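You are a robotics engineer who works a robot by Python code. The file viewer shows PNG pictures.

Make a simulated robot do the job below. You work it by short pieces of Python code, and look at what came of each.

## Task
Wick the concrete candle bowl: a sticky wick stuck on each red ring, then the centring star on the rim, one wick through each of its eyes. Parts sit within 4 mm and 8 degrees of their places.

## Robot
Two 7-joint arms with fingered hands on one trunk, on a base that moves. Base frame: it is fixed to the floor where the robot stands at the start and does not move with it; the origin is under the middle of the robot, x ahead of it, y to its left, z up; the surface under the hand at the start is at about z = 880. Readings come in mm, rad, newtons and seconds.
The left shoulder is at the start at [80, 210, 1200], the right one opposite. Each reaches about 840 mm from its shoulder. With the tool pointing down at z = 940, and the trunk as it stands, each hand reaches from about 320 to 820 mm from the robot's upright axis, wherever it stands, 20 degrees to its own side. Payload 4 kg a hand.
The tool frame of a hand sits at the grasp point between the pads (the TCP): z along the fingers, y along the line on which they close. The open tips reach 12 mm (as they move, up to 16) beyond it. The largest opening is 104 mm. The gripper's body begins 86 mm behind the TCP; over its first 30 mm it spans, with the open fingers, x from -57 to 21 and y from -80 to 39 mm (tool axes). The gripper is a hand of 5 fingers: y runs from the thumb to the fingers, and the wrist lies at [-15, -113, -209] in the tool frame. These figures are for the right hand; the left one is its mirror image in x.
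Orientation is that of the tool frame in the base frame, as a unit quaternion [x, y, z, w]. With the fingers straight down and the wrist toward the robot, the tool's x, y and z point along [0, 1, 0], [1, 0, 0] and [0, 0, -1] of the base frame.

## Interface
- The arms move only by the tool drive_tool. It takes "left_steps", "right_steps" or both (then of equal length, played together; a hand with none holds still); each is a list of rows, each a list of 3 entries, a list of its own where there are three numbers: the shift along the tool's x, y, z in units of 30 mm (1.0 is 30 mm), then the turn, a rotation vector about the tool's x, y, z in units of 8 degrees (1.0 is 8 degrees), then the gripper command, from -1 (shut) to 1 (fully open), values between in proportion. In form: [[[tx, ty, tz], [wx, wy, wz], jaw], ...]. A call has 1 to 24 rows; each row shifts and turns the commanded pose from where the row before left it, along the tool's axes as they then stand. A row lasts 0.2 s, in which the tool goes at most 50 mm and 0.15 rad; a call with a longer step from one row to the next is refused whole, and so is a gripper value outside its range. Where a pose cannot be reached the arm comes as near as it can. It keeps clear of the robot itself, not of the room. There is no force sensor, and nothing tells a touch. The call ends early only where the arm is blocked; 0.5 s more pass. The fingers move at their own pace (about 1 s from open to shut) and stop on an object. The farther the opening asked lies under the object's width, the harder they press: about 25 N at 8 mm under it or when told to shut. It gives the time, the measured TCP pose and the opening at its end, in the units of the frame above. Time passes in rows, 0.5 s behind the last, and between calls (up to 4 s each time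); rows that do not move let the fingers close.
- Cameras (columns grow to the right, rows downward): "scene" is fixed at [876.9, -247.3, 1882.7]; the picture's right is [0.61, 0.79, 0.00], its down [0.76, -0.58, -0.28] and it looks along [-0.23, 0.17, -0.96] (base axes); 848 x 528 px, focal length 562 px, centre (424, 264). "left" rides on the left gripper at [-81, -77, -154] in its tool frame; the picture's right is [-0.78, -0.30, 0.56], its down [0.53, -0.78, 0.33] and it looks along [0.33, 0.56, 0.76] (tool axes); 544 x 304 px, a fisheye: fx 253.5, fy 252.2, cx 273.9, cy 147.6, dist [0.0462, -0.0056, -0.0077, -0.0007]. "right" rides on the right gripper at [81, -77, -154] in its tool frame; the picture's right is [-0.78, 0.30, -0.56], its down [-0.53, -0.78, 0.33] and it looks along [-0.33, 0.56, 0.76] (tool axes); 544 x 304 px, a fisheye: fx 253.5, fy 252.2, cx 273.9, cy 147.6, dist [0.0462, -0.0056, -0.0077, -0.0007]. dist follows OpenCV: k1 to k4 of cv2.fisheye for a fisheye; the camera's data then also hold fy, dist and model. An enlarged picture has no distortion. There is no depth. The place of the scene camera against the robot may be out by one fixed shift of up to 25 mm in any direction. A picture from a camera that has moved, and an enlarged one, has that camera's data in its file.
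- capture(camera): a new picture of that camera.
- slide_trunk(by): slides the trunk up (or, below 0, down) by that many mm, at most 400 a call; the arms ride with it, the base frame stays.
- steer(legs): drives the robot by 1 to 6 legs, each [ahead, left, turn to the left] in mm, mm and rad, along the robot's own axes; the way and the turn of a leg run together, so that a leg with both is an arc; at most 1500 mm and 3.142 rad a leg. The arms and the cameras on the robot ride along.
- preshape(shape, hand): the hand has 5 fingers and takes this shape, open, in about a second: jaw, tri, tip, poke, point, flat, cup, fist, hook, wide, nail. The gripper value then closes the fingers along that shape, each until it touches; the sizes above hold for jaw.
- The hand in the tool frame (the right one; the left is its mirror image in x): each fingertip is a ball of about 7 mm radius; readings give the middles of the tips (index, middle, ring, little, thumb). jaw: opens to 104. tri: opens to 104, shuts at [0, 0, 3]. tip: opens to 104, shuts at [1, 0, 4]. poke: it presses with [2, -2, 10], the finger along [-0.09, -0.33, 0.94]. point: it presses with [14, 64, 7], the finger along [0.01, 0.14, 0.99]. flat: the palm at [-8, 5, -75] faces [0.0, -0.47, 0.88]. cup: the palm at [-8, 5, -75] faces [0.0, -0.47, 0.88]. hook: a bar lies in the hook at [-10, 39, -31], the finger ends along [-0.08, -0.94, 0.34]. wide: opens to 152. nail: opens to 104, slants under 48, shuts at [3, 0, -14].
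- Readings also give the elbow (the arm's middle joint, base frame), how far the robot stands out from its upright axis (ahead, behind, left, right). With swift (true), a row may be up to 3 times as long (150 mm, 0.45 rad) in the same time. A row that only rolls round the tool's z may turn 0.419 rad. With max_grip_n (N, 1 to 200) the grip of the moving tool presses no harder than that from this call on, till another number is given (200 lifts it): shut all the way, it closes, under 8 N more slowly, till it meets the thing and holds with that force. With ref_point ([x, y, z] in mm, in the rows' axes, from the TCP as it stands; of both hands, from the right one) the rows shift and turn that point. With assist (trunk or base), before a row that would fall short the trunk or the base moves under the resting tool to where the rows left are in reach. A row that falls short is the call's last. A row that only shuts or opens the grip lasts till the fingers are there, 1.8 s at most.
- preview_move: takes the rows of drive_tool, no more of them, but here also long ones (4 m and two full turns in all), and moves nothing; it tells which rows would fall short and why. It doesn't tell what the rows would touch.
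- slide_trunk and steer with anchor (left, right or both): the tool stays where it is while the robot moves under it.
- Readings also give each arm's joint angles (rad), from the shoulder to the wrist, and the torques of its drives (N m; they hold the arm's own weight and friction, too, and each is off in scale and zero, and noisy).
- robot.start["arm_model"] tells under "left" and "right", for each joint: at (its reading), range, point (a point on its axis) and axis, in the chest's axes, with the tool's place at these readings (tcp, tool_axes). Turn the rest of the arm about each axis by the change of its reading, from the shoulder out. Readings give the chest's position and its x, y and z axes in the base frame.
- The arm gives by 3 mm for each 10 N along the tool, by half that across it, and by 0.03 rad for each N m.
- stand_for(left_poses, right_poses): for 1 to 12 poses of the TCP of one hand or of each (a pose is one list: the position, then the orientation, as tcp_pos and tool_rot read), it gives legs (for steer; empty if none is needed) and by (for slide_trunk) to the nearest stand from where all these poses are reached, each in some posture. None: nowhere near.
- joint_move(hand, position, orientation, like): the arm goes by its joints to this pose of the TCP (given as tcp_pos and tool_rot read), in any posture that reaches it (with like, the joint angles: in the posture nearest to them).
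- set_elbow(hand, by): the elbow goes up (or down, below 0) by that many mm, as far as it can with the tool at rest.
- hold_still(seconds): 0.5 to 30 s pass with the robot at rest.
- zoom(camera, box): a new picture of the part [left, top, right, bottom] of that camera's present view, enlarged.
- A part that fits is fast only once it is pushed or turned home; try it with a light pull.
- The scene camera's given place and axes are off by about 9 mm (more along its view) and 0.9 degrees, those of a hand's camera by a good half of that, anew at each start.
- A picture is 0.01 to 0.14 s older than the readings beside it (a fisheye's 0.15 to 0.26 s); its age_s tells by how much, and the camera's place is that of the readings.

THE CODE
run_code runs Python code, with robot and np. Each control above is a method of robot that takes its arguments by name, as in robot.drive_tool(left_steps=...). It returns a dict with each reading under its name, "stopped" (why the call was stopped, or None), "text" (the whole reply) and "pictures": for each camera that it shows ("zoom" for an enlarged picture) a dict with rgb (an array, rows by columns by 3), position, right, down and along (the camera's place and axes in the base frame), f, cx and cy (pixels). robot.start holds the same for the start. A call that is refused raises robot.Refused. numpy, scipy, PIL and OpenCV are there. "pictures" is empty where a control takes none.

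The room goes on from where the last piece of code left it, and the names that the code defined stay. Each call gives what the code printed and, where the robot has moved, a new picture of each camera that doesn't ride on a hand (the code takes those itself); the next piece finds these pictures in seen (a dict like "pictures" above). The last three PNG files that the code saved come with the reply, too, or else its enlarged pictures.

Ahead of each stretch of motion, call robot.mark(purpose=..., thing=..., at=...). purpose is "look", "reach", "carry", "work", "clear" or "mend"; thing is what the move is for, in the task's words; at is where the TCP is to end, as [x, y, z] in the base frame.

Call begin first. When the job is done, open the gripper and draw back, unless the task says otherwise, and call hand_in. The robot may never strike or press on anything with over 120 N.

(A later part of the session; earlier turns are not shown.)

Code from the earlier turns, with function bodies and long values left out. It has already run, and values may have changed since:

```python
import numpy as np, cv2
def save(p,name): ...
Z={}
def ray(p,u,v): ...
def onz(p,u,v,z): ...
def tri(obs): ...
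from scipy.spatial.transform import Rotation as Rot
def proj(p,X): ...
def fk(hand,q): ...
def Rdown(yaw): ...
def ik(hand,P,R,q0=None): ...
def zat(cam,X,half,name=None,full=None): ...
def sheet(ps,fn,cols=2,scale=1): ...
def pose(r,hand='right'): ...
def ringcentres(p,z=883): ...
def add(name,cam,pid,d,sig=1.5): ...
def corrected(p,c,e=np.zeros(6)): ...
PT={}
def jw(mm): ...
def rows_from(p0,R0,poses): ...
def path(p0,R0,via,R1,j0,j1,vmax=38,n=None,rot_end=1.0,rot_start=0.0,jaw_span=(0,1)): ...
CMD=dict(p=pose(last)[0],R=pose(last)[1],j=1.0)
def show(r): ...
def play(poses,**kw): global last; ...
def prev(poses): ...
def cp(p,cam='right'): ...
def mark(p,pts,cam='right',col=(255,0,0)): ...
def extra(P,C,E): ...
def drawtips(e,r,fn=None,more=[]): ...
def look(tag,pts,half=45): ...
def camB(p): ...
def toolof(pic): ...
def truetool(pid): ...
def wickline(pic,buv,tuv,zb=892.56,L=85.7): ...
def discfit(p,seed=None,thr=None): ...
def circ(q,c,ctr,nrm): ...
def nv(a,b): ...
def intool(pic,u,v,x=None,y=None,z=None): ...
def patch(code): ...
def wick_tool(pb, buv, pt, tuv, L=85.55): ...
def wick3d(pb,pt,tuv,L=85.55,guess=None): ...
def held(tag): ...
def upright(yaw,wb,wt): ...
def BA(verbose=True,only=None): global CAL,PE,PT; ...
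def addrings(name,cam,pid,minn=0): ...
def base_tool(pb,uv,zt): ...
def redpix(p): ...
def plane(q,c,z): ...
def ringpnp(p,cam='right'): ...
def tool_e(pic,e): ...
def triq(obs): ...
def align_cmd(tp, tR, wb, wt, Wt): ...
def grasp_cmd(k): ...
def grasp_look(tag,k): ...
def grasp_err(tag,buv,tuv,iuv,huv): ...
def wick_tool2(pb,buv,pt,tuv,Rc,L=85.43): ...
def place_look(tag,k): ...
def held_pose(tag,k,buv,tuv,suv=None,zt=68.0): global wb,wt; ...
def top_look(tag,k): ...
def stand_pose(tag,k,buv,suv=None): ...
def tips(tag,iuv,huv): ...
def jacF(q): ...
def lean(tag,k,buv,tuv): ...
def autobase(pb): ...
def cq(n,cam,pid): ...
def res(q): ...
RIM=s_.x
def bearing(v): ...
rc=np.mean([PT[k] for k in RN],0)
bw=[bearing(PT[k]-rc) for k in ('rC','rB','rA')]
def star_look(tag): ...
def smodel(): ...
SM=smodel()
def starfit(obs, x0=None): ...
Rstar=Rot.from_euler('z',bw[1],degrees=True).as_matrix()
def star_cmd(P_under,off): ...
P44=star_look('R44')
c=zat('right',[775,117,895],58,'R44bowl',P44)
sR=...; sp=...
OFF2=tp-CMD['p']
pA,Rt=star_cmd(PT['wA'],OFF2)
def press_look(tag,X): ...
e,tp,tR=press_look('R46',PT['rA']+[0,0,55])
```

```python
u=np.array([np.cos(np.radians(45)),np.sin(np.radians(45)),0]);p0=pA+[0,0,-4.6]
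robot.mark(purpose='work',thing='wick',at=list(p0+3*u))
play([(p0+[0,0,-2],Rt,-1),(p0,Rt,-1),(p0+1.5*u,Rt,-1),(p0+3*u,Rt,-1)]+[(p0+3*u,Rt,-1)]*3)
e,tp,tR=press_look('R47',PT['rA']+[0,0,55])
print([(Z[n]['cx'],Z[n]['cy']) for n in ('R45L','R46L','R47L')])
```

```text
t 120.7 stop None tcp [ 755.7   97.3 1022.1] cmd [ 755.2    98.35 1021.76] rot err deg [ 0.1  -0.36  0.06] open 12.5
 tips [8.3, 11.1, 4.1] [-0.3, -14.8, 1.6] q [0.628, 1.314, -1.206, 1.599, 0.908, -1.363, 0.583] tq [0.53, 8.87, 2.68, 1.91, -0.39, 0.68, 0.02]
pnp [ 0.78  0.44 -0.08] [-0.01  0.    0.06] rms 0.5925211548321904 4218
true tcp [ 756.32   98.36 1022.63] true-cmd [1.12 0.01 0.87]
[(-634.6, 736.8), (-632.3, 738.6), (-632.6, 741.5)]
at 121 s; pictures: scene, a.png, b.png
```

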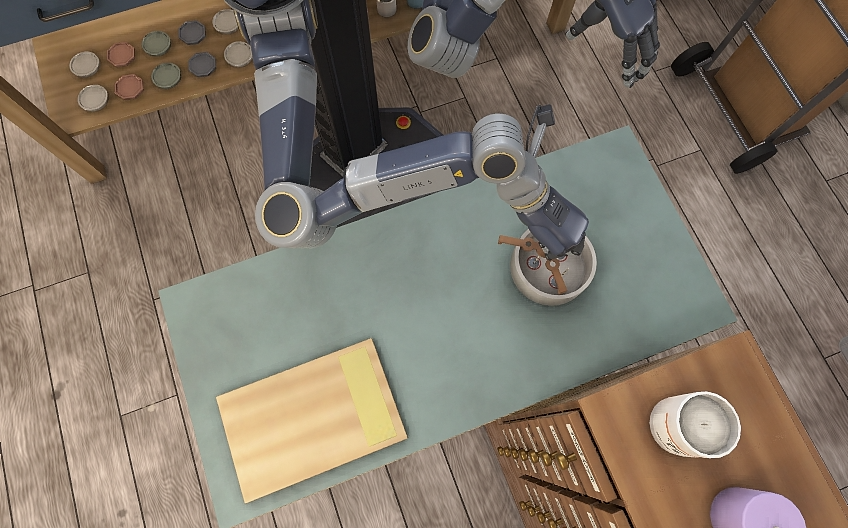

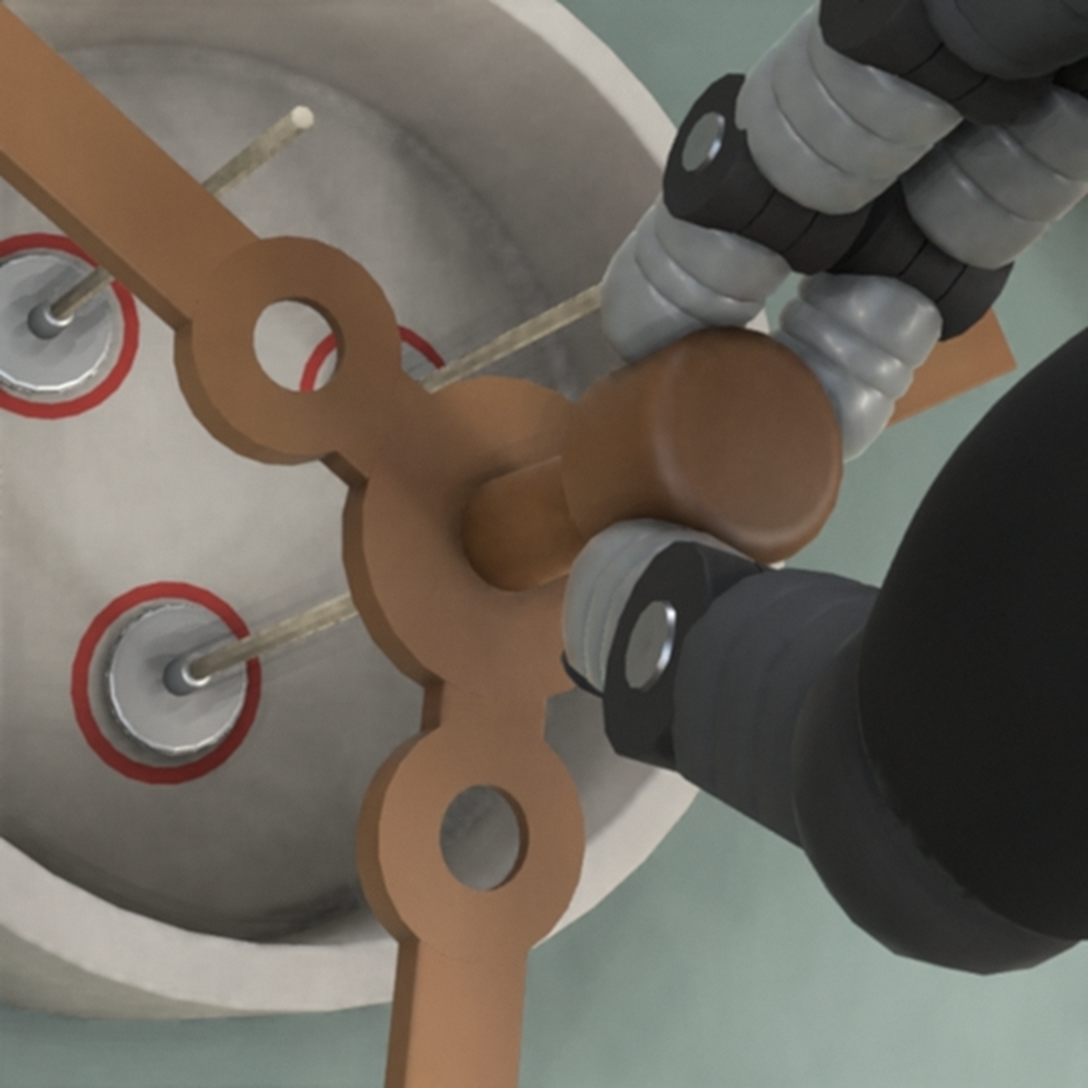

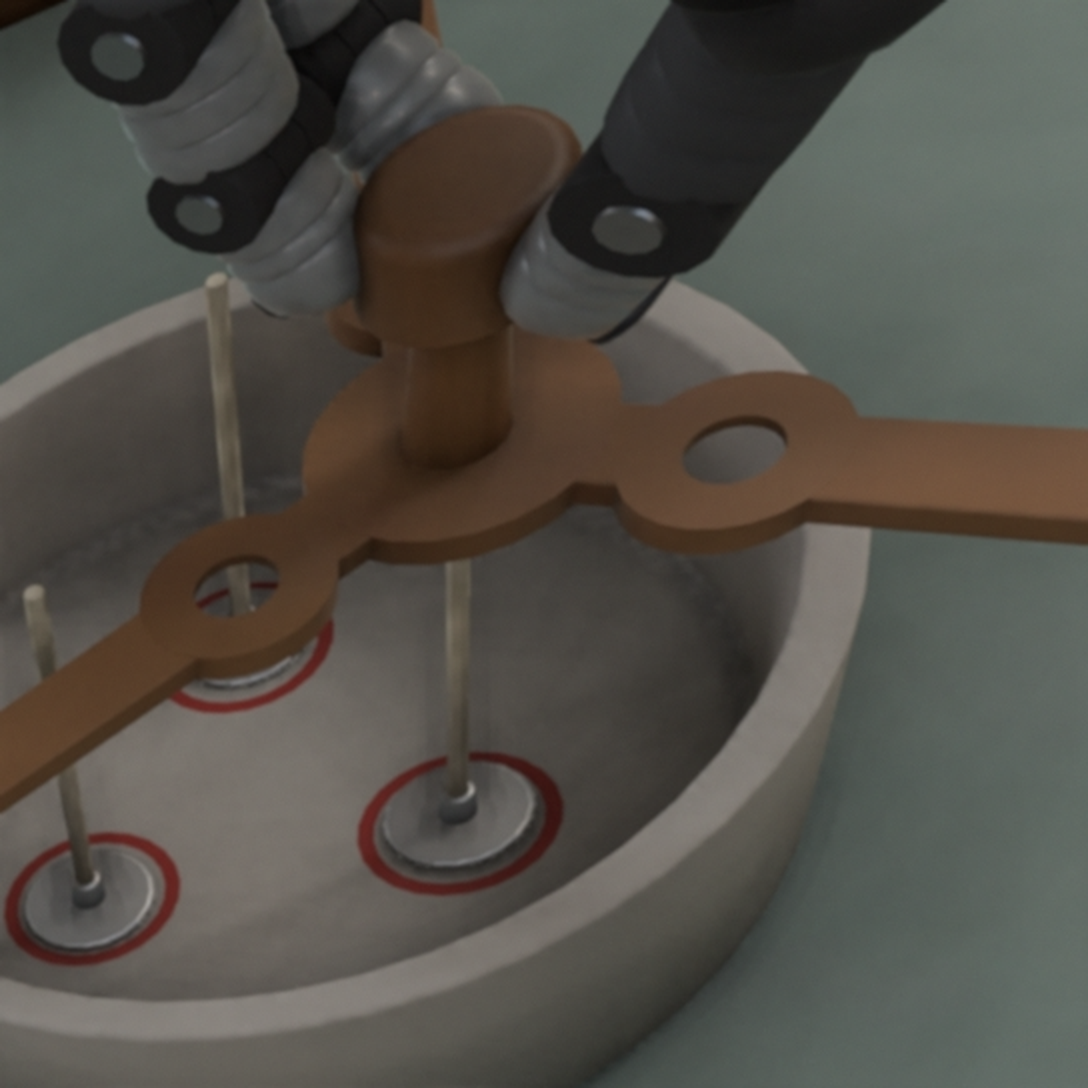

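```python
p0=pA+[0,0,-4.6]+0.4*u
robot.mark(purpose='work',thing='wick',at=list(pA+[-0.4,0,-10.5]))
play([(p0,Rt,-1)]+[(pA+[-0.3,0,dz],Rt,-1) for dz in (-7.5,-10.5,-10.5,-10.5,-10.5,-10.5)])
l0=zat('left',PT['rA']+[0,0,55],34,'R48L')
pC=pA+np.r_[(PT['wC']-PT['wA'])[:2],0]
robot.mark(purpose='work',thing='wick',at=list(pC+[0,0,2]))
ps=[(pA+[0,0,-5],Rt,-1),(pA+[0,0,0],Rt,-1),(pA+[0,0,3.5],Rt,-1)]+path(pA+[0,0,3.5],Rt,[(pA+pC)/2+[0,0,5],pC+[0,0,2.5]],Rt,-1,-1,n=3)
play(ps+[ps[-1]]*2)
e,tp,tR=press_look('R49',PT['rC']+[-15,0,55])
sheet([l0],'c.png',1,1.5)
```

```text
t 122.2 stop None tcp [ 752.2   96.5 1021.3] cmd [ 752.78   96.23 1015.86] rot err deg [ 0.23 -0.58  0.06] open 11.7
 tips [9.7, 10.6, 5.1] [-0.7, -15.7, 2.9] q [0.644, 1.318, -1.222, 1.614, 0.911, -1.351, 0.592] tq [0.93, 6.88, 0.64, 0.83, -0.11, -0.33, -0.12]
t 124.2 stop None tcp [ 804.3  105.8 1029.8] cmd [ 804.32  105.43 1028.86] rot err deg [ 0.26 -0.32  0.06] open 11.5
 tips [7.8, 11.9, 4.0] [1.7, -15.8, 2.8] q [0.543, 1.382, -1.194, 1.375, 0.963, -1.29, 0.485] tq [0.46, 10.35, 3.16, 2.26, -0.46, 1.07, 0.11]
pnp [-0.4  -0.24  0.45] [-0.01  0.01  0.01] rms 0.5915108276082683 5545
true tcp [ 804.1   104.24 1028.78] true-cmd [-0.23 -1.18 -0.08]
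at 124 s; pictures: scene, a.png, b.png, c.png
```

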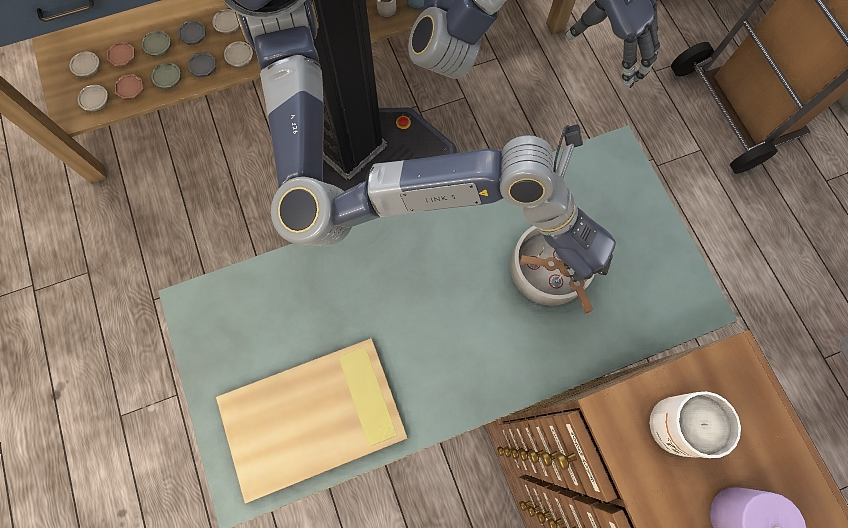

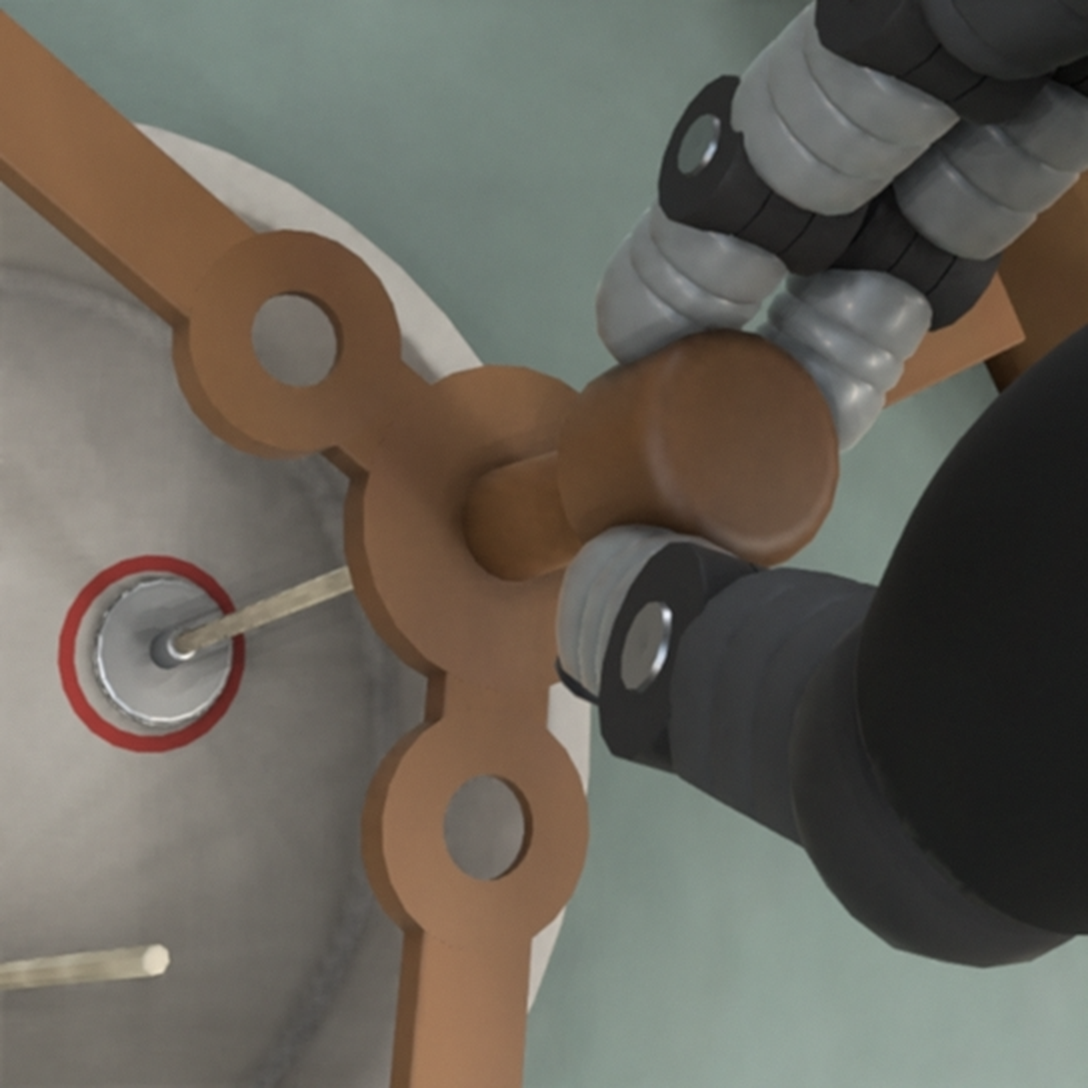

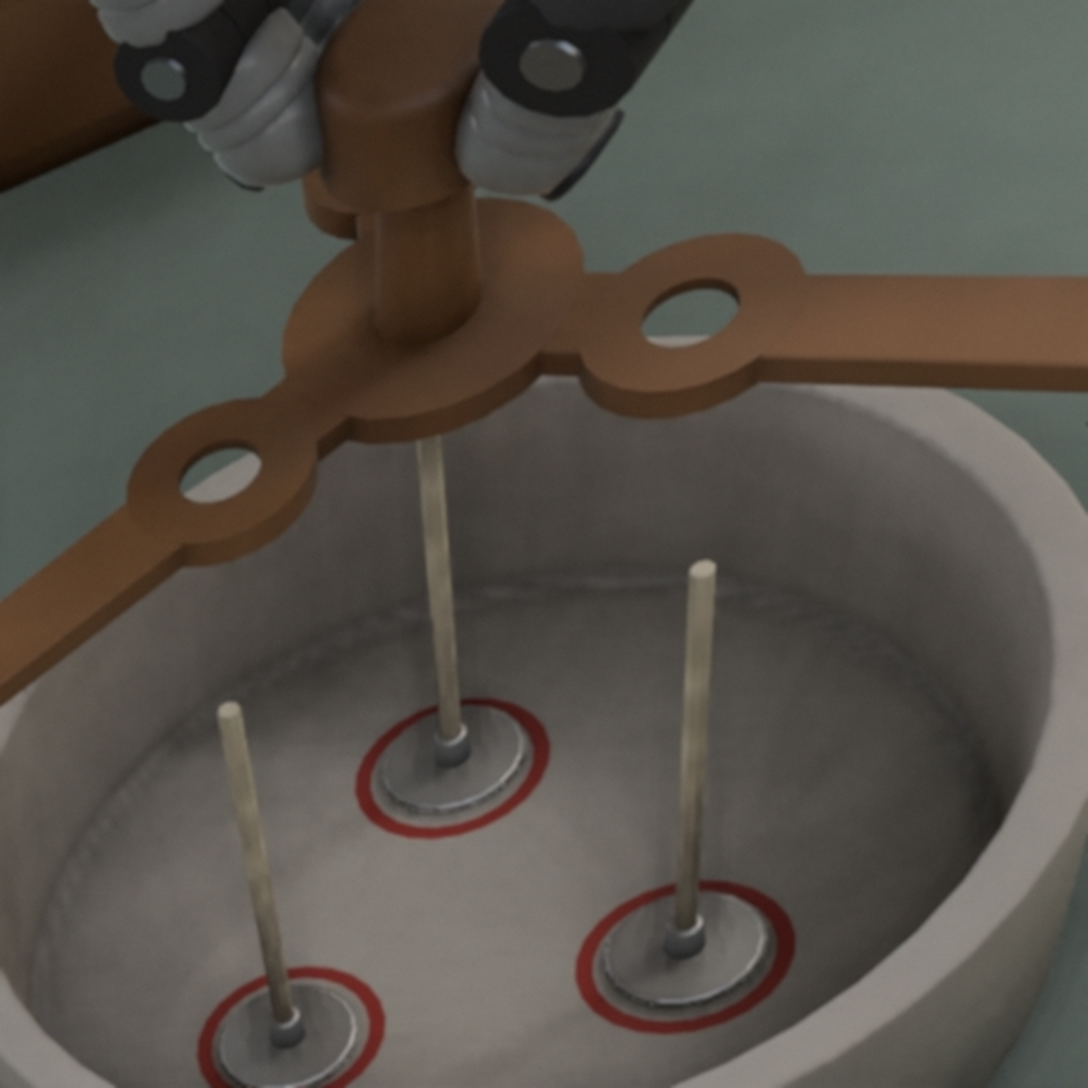

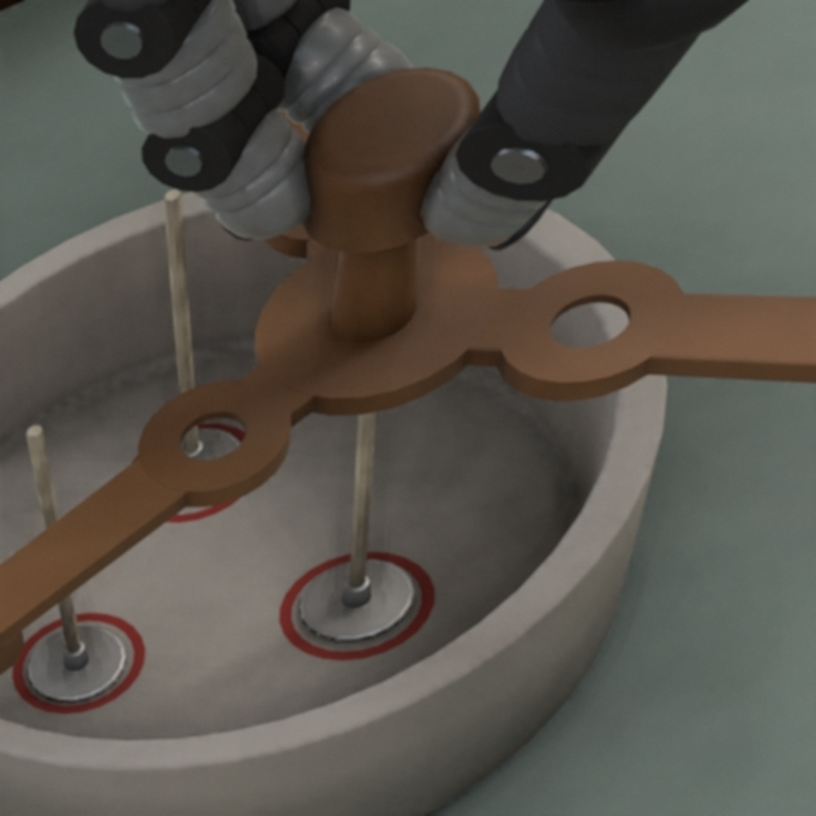

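```python
robot.mark(purpose='work',thing='wick',at=list(pC+[0,0,-10.5]))
play([(pC+[-0.2,0,dz],Rt,-1) for dz in (-0.5,-3,-5.5,-8,-10.5,-10.5,-10.5,-10.5,-10.5,-10.5)])
e,tp,tR=press_look('R50',PT['rC']+[-15,0,55])
sheet([Z['R50w']],'c.png',1,2)
```

```text
t 126.2 stop None tcp [ 803.8  106.7 1021.3] cmd [ 804.12  105.43 1015.86] rot err deg [ 0.26 -0.73  0.22] open 11.7
 tips [7.8, 11.9, 4.0] [1.7, -15.8, 2.8] q [0.545, 1.361, -1.201, 1.377, 0.944, -1.271, 0.487] tq [0.47, 7.23, 0.77, 1.22, -0.16, -0.24, -0.02]
pnp [ 1.4  -0.16 -0.13] [-0.   -0.01  0.03] rms 0.5941294722505958 5926
true tcp [ 804.69  105.79 1021.38] true-cmd [0.57 0.36 5.51]
at 126 s; pictures: scene, a.png, b.png, c.png
```

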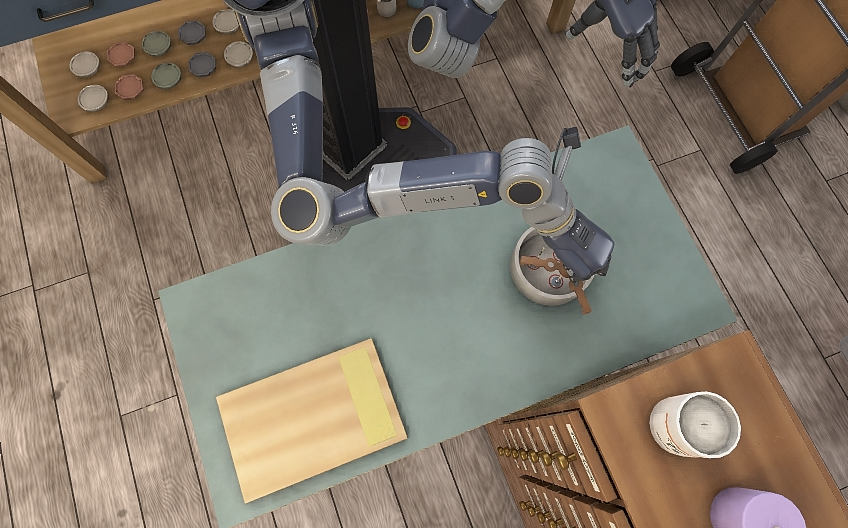

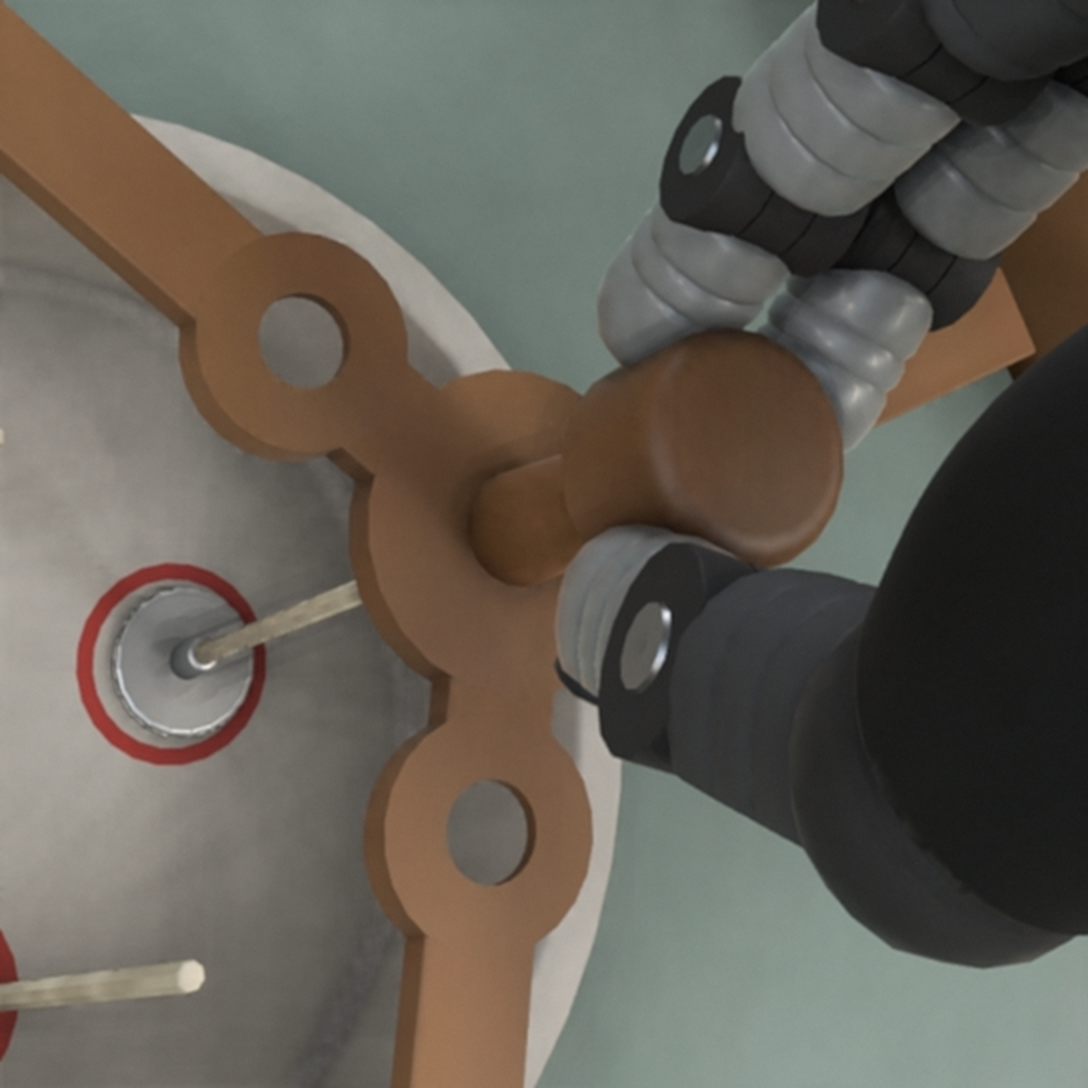

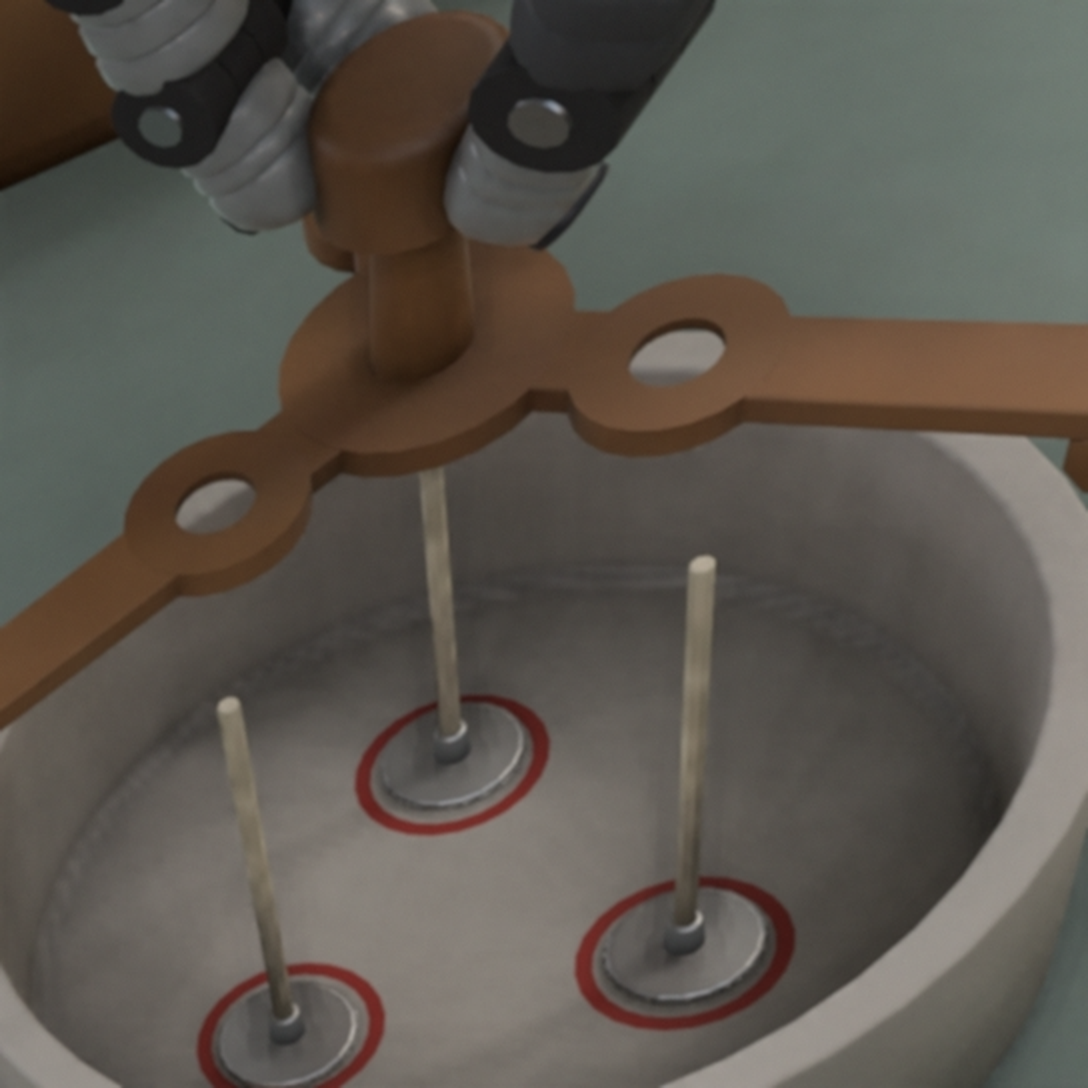

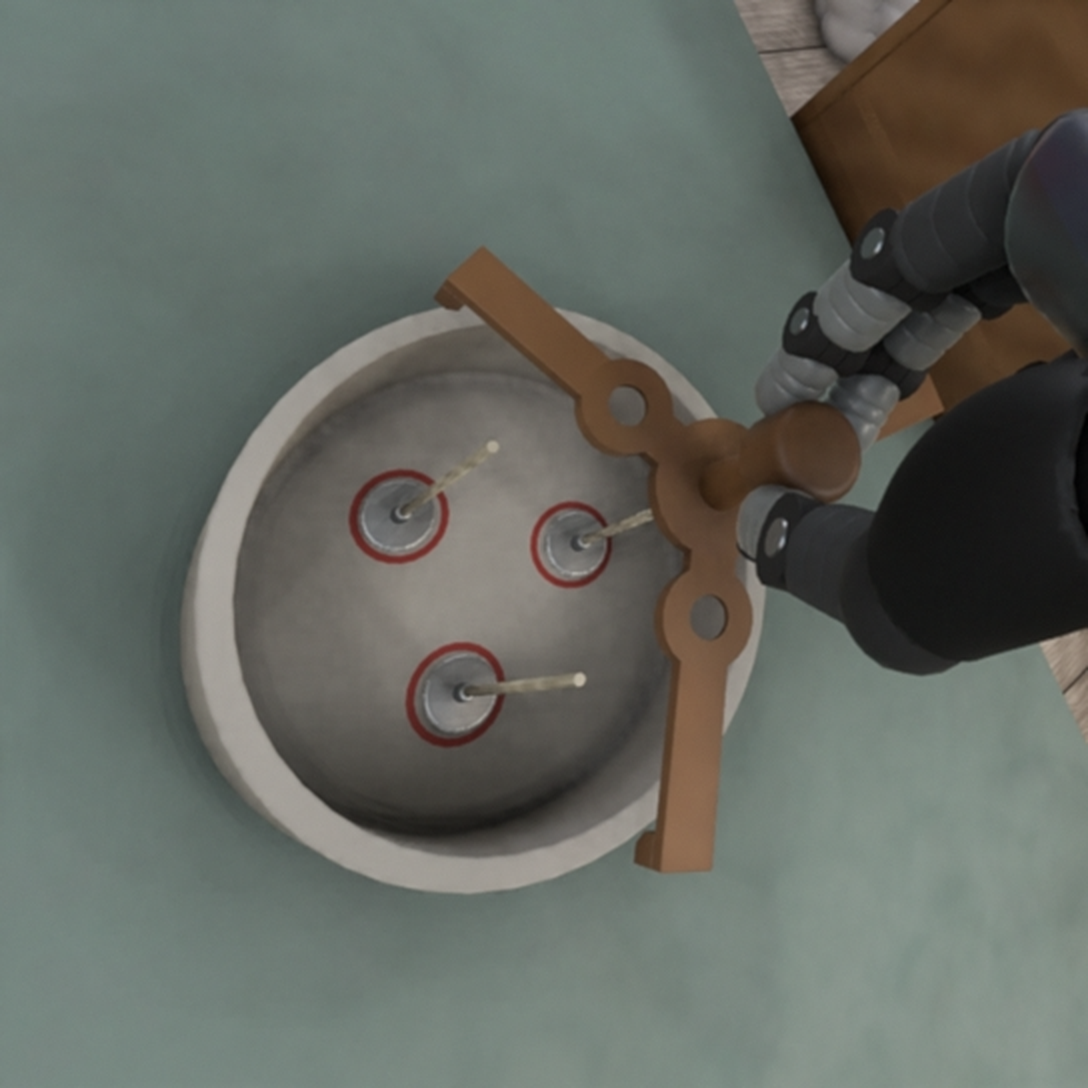

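```python
sp,sR=starfit([('R50s','e1',304,341,1),('R50s','e2',491,832,1),('R50s','k',752,443,2.5),('R50w','r1',484,248,1),('R50w','l1',448,279,1),('R50w','r2',661,871,1),('R50w','l2',712,870,1),('R50s','r3',1034,352,1.5)])
wc=np.mean([PT[k] for k in ('wA','wB','wC')],0);print(wc,rc,RIM)
bw2=np.mean([bearing(PT['wB']-wc),bearing(PT['wC']-wc)+120,bearing(PT['wA']-wc)+240]);print(bw2,bw[1])
Rstar=Rot.from_euler('z',(bw2+bw[1])/2,degrees=True).as_matrix()
def star_cmd(P_under,off):
    Rt=Rstar@sR.T;return np.array(P_under)+[0,0,4]-Rt@sp-off,Rt
OFF2=np.array([0.6,-0.2,-0.7])
tgt,Rn=star_cmd(np.r_[(wc[:2]+rc[:2])/2,wc[2]+6],OFF2);print(tgt,np.degrees(Rot.from_matrix(Rn@CMD['R'].T).as_rotvec()))
robot.mark(purpose='carry',thing='centring star',at=list(tgt))
ps=[(pC+[0,0,-5],Rt,-1),(pC+[0,0,0],Rt,-1),(pC+[0,0,3.5],Rt,-1)]+path(pC+[0,0,3.5],Rt,[tgt],Rn,-1,-1,n=3)
play(ps+[ps[-1]]*4)
e,tp,tR=press_look('R51',rc+[0,0,70]);sheet([Z['R51w']],'c.png',1,2)
```

```text
star in tool [-0.31 -0.32 39.61] rot deg [ 0.47 -0.38 12.39] res [ 0.21  0.71 -0.04 -0.33  0.02 -0.11 -0.16 -1.   -0.47  0.21 -0.37  0.2   0.46 -0.51  0.14  0.34]
[776.72 116.19 978.78] [776.27 116.72 892.3 ] [776.07 116.83 935.96  71.56]
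101.37990095049467 100.80350627517112
[ 775.83  116.72 1029.09] [ 0.49  1.85 -0.63]
t 128.3 stop None tcp [ 775.7  118.5 1027.4] cmd [ 775.83  116.72 1029.09] rot err deg [-0.12  0.09  0.35] open 11.6
 tips [7.8, 11.9, 4.0] [1.7, -15.8, 2.8] q [0.536, 1.368, -1.185, 1.452, 0.96, -1.363, 0.559] tq [0.46, 10.81, 3.35, 1.86, -0.49, 0.93, 0.06]
pnp [ 0.84 -0.61 -0.47] [-0.01 -0.01  0.03] rms 0.592688493904218 4733
true tcp [ 776.93  116.02 1027.84] true-cmd [ 1.1  -0.71 -1.26]
at 128 s; pictures: scene, a.png, b.png, c.png
```

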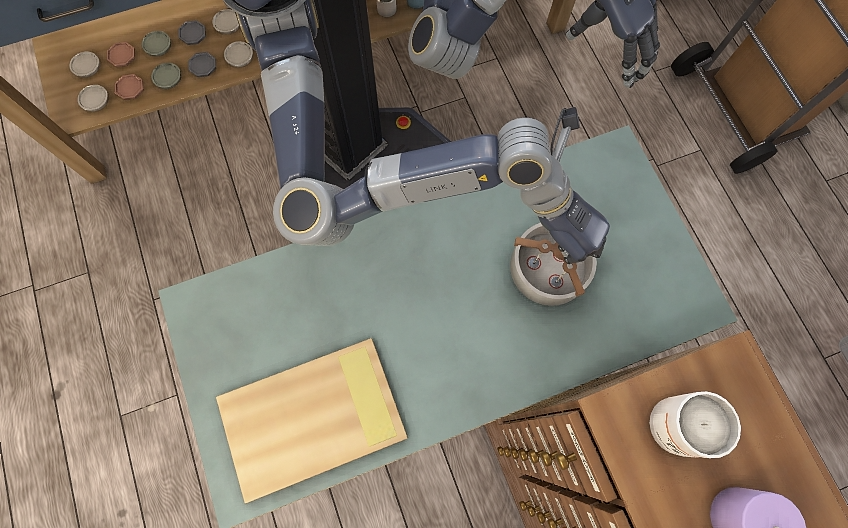

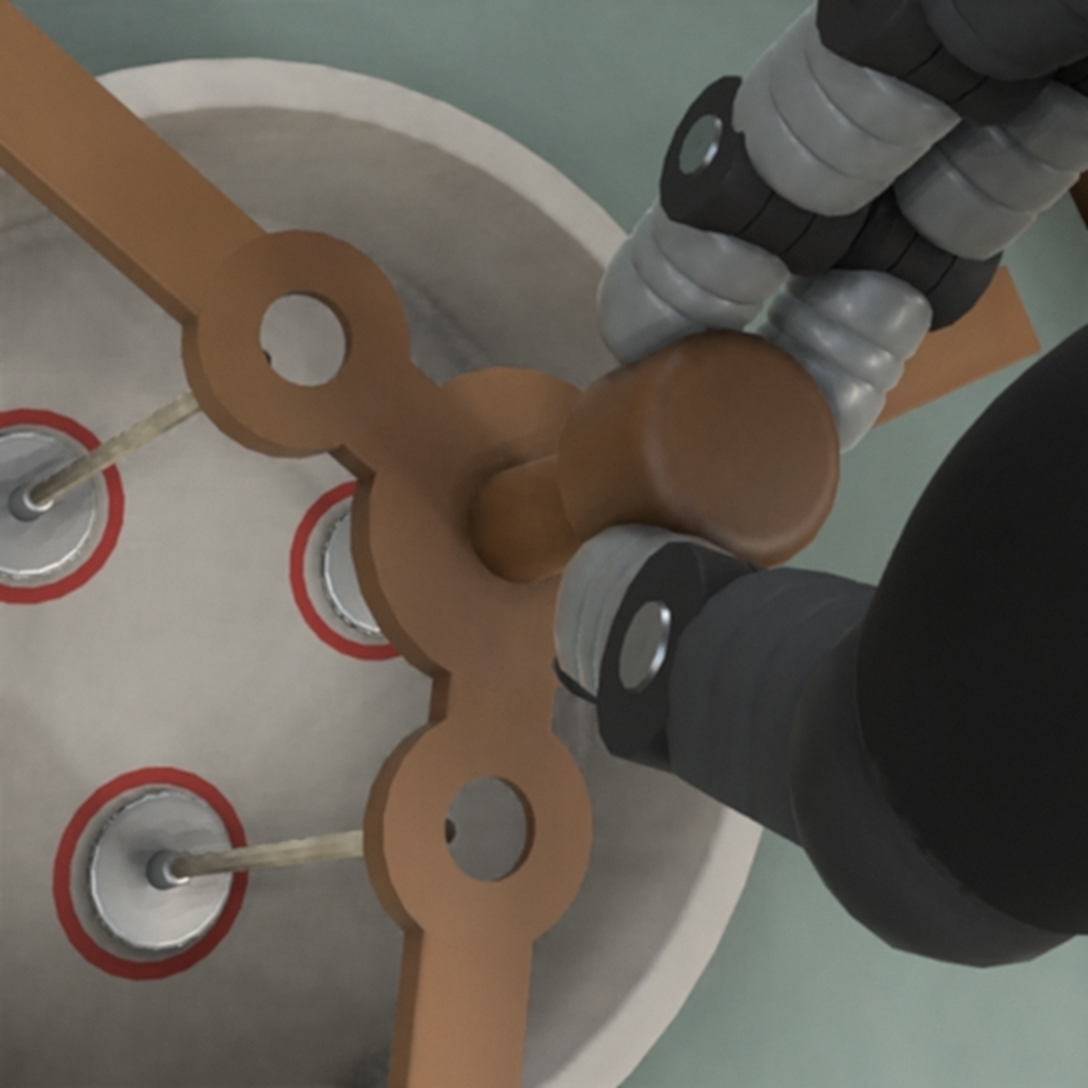

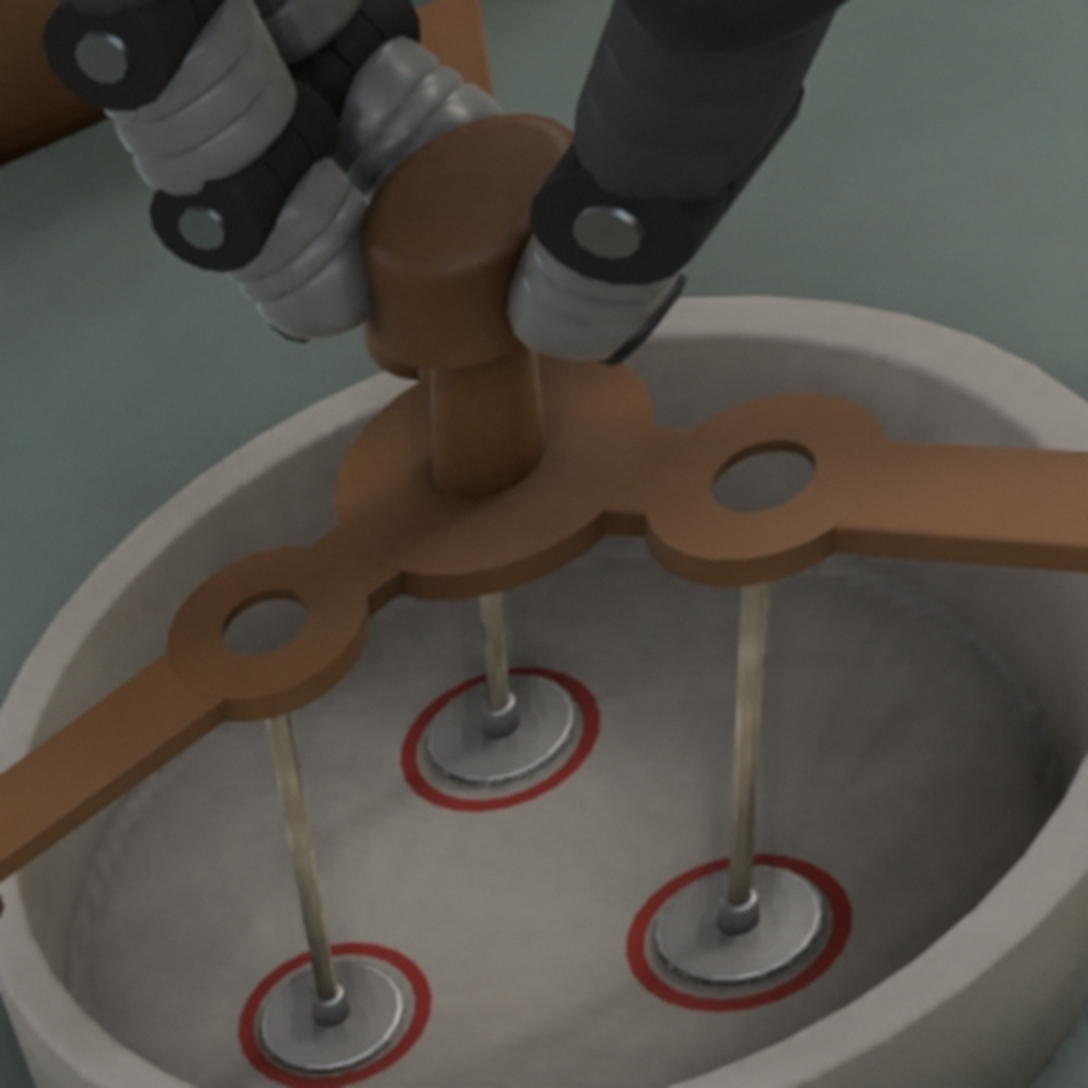

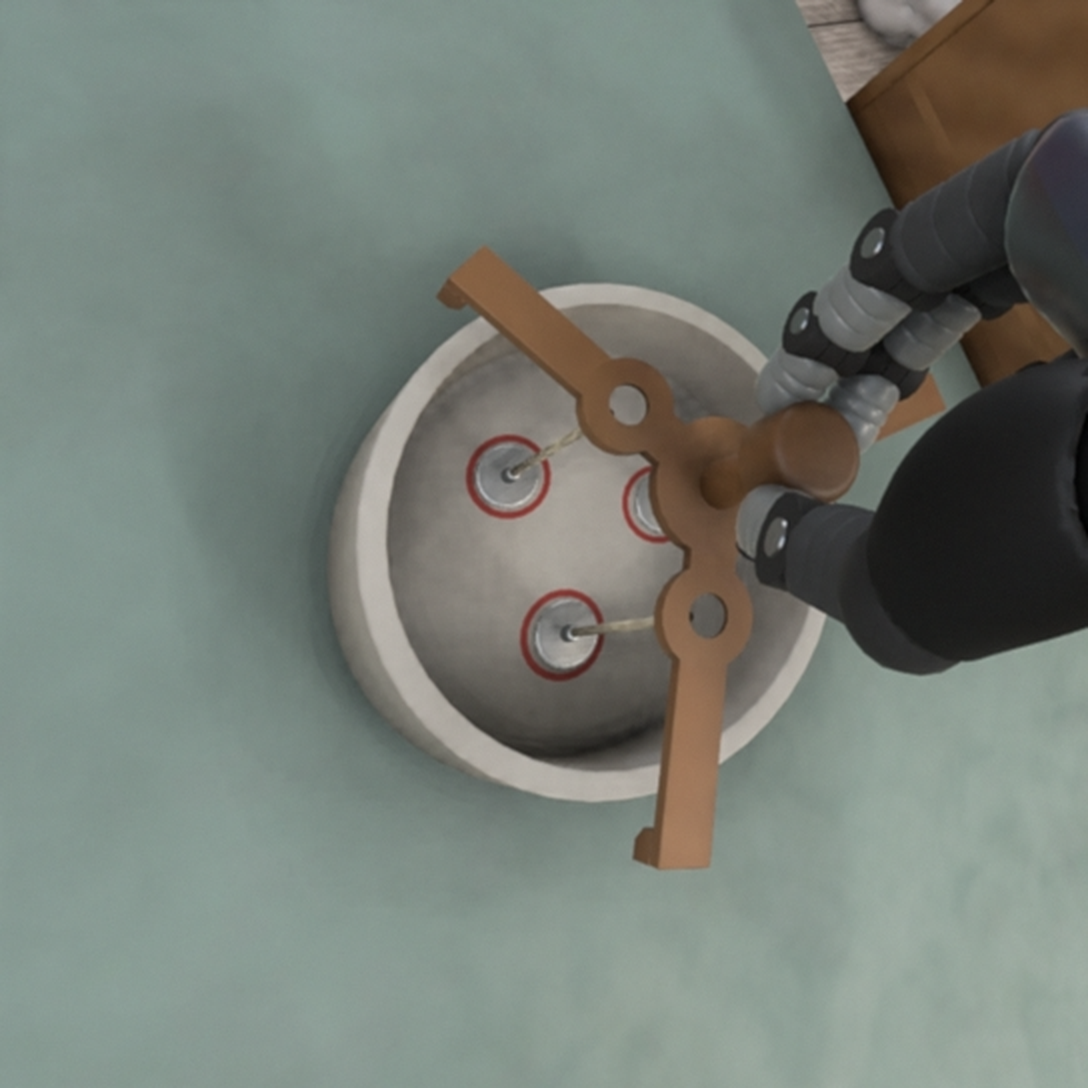

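```python
sp,sR=starfit([('R51s','e1',306,338,1),('R51s','e2',491,829,1),('R51s','k',749,445,2.5),('R51w','r1',486,246,1),('R51w','l1',450,277,1),('R51w','r2',659,869,1),('R51w','l2',710,867,1),('R51s','r3',1040,347,1.5),('R51s','l3',1007,266,1.5)])
def report():
    Sp=tp+tR@sp;SR=tR@sR
    print('star centre - rim centre',Sp[:2]-RIM[:2],'underside over rim',Sp[2]-4-RIM[2],'rot vs rings',np.degrees(Rot.from_matrix(SR@Rot.from_euler('z',bw[1],degrees=True).as_matrix().T).as_rotvec()))
    for i,k in zip((1,2,3),'BAC'): print(k,Sp+SR@SM[f'e{i}']-PT['w'+k])
report()
s=zat('scene',rc+[0,0,70],45,'s51');sheet([mark(s,[tp+tR@(sp+sR@SM[k]) for k in SM],'scene')],'a.png',1,1.5)
```

```text
star in tool [-0.38  0.03 39.57] rot deg [-0.4  -0.58 12.55] res [ 0.48  0.56 -0.21 -0.39  0.22 -0.11 -0.27 -0.81 -0.68  0.43 -0.4  -0.14  0.45 -0.17  0.68  1.18 -0.59 -0.79]
star centre - rim centre [ 1.16 -0.89] underside over rim 48.311563676062065 rot vs rings [-0.07 -0.71  0.49]
B [ 1.3  -0.74  9.38]
A [ 0.26 -0.51  8.93]
C [-0.04  0.47 10.16]
at 128 s; pictures: a.png
```

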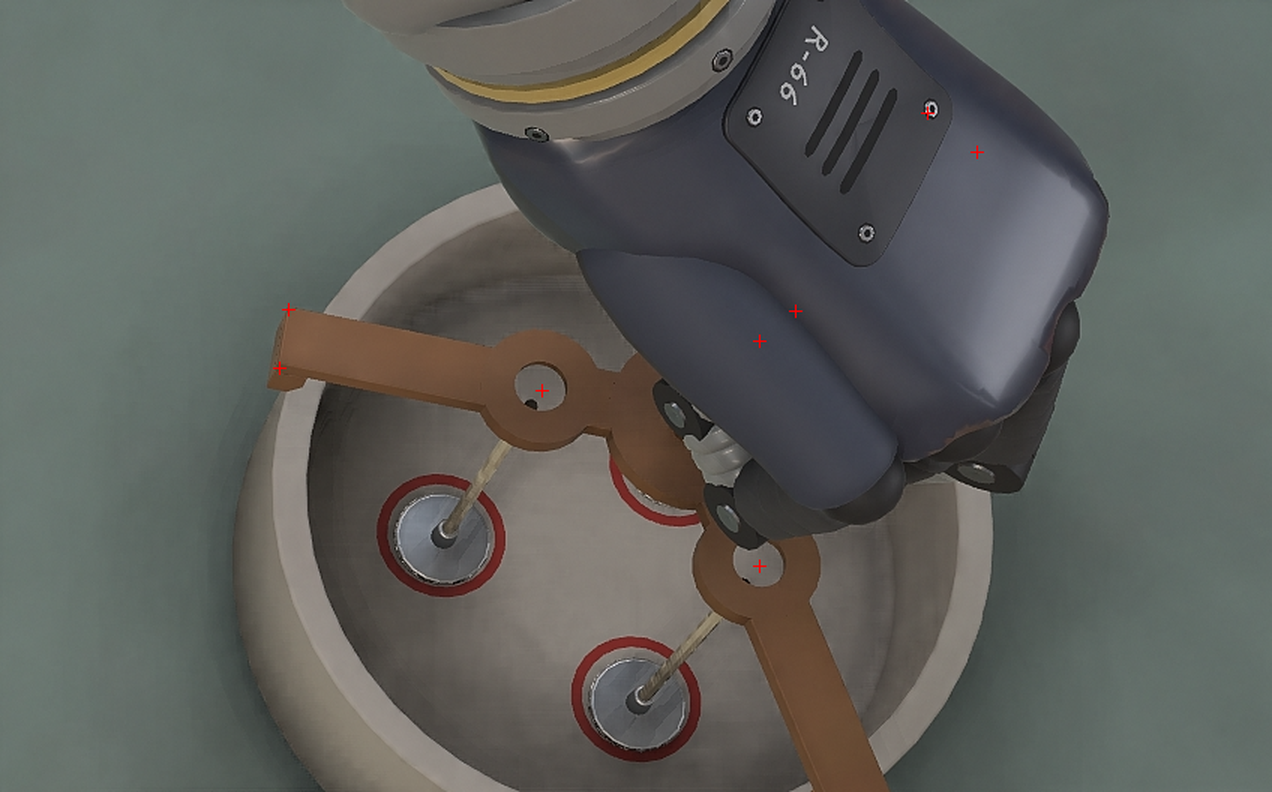

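```python
Rstar=Rot.from_euler('z',bw[1]+0.2,degrees=True).as_matrix()
def move_star(P_under):
    dR=Rstar@(tR@sR).T;newp=np.array(P_under)+[0,0,4]-dR@tR@sp;return CMD['p']+newp-tp,dR@CMD['R']
ctr=(RIM[:2]+rc[:2])/2+[0.1,-0.1]
pF,Rn=move_star(np.r_[ctr,RIM[2]]);print(pF)
robot.mark(purpose='carry',thing='centring star',at=list(pF))
play([(pF+[0,0,dz],Rn,-1) for dz in (46,42,36,28,21,16,13.5,13.5,13.5,13.5)])
e,tp,tR=press_look('R52',rc+[0,0,55]);sheet([Z['R52w']],'c.png',1,2);report()
```

```text
[775.37 117.41 980.78]
t 130.4 stop None tcp [775.7 116.5 994. ] cmd [775.37 117.41 994.28] rot err deg [ 0.12 -0.14  0.06] open 11.7
 tips [9.4, 11.9, 3.8] [0.3, -15.1, 2.9] q [0.552, 1.306, -1.236, 1.457, 0.913, -1.302, 0.576] tq [0.51, 10.85, 3.54, 2.14, -0.44, 0.89, 0.09]
pnp [ 0.9  -0.6  -0.77] [-0.02  0.    0.05] rms 0.6033820333109454 4892
true tcp [776.47 116.23 993.32] true-cmd [ 1.1  -1.18 -0.96]
star centre - rim centre [ 0.4  -0.43] underside over rim 13.794263260955404 rot vs rings [ 0.28 -0.29 -0.04]
B [  0.81  -0.23 -24.92]
A [ -0.68   0.16 -25.54]
C [ -0.88   0.67 -24.63]
at 130 s; pictures: scene, a.png, b.png, c.png
```

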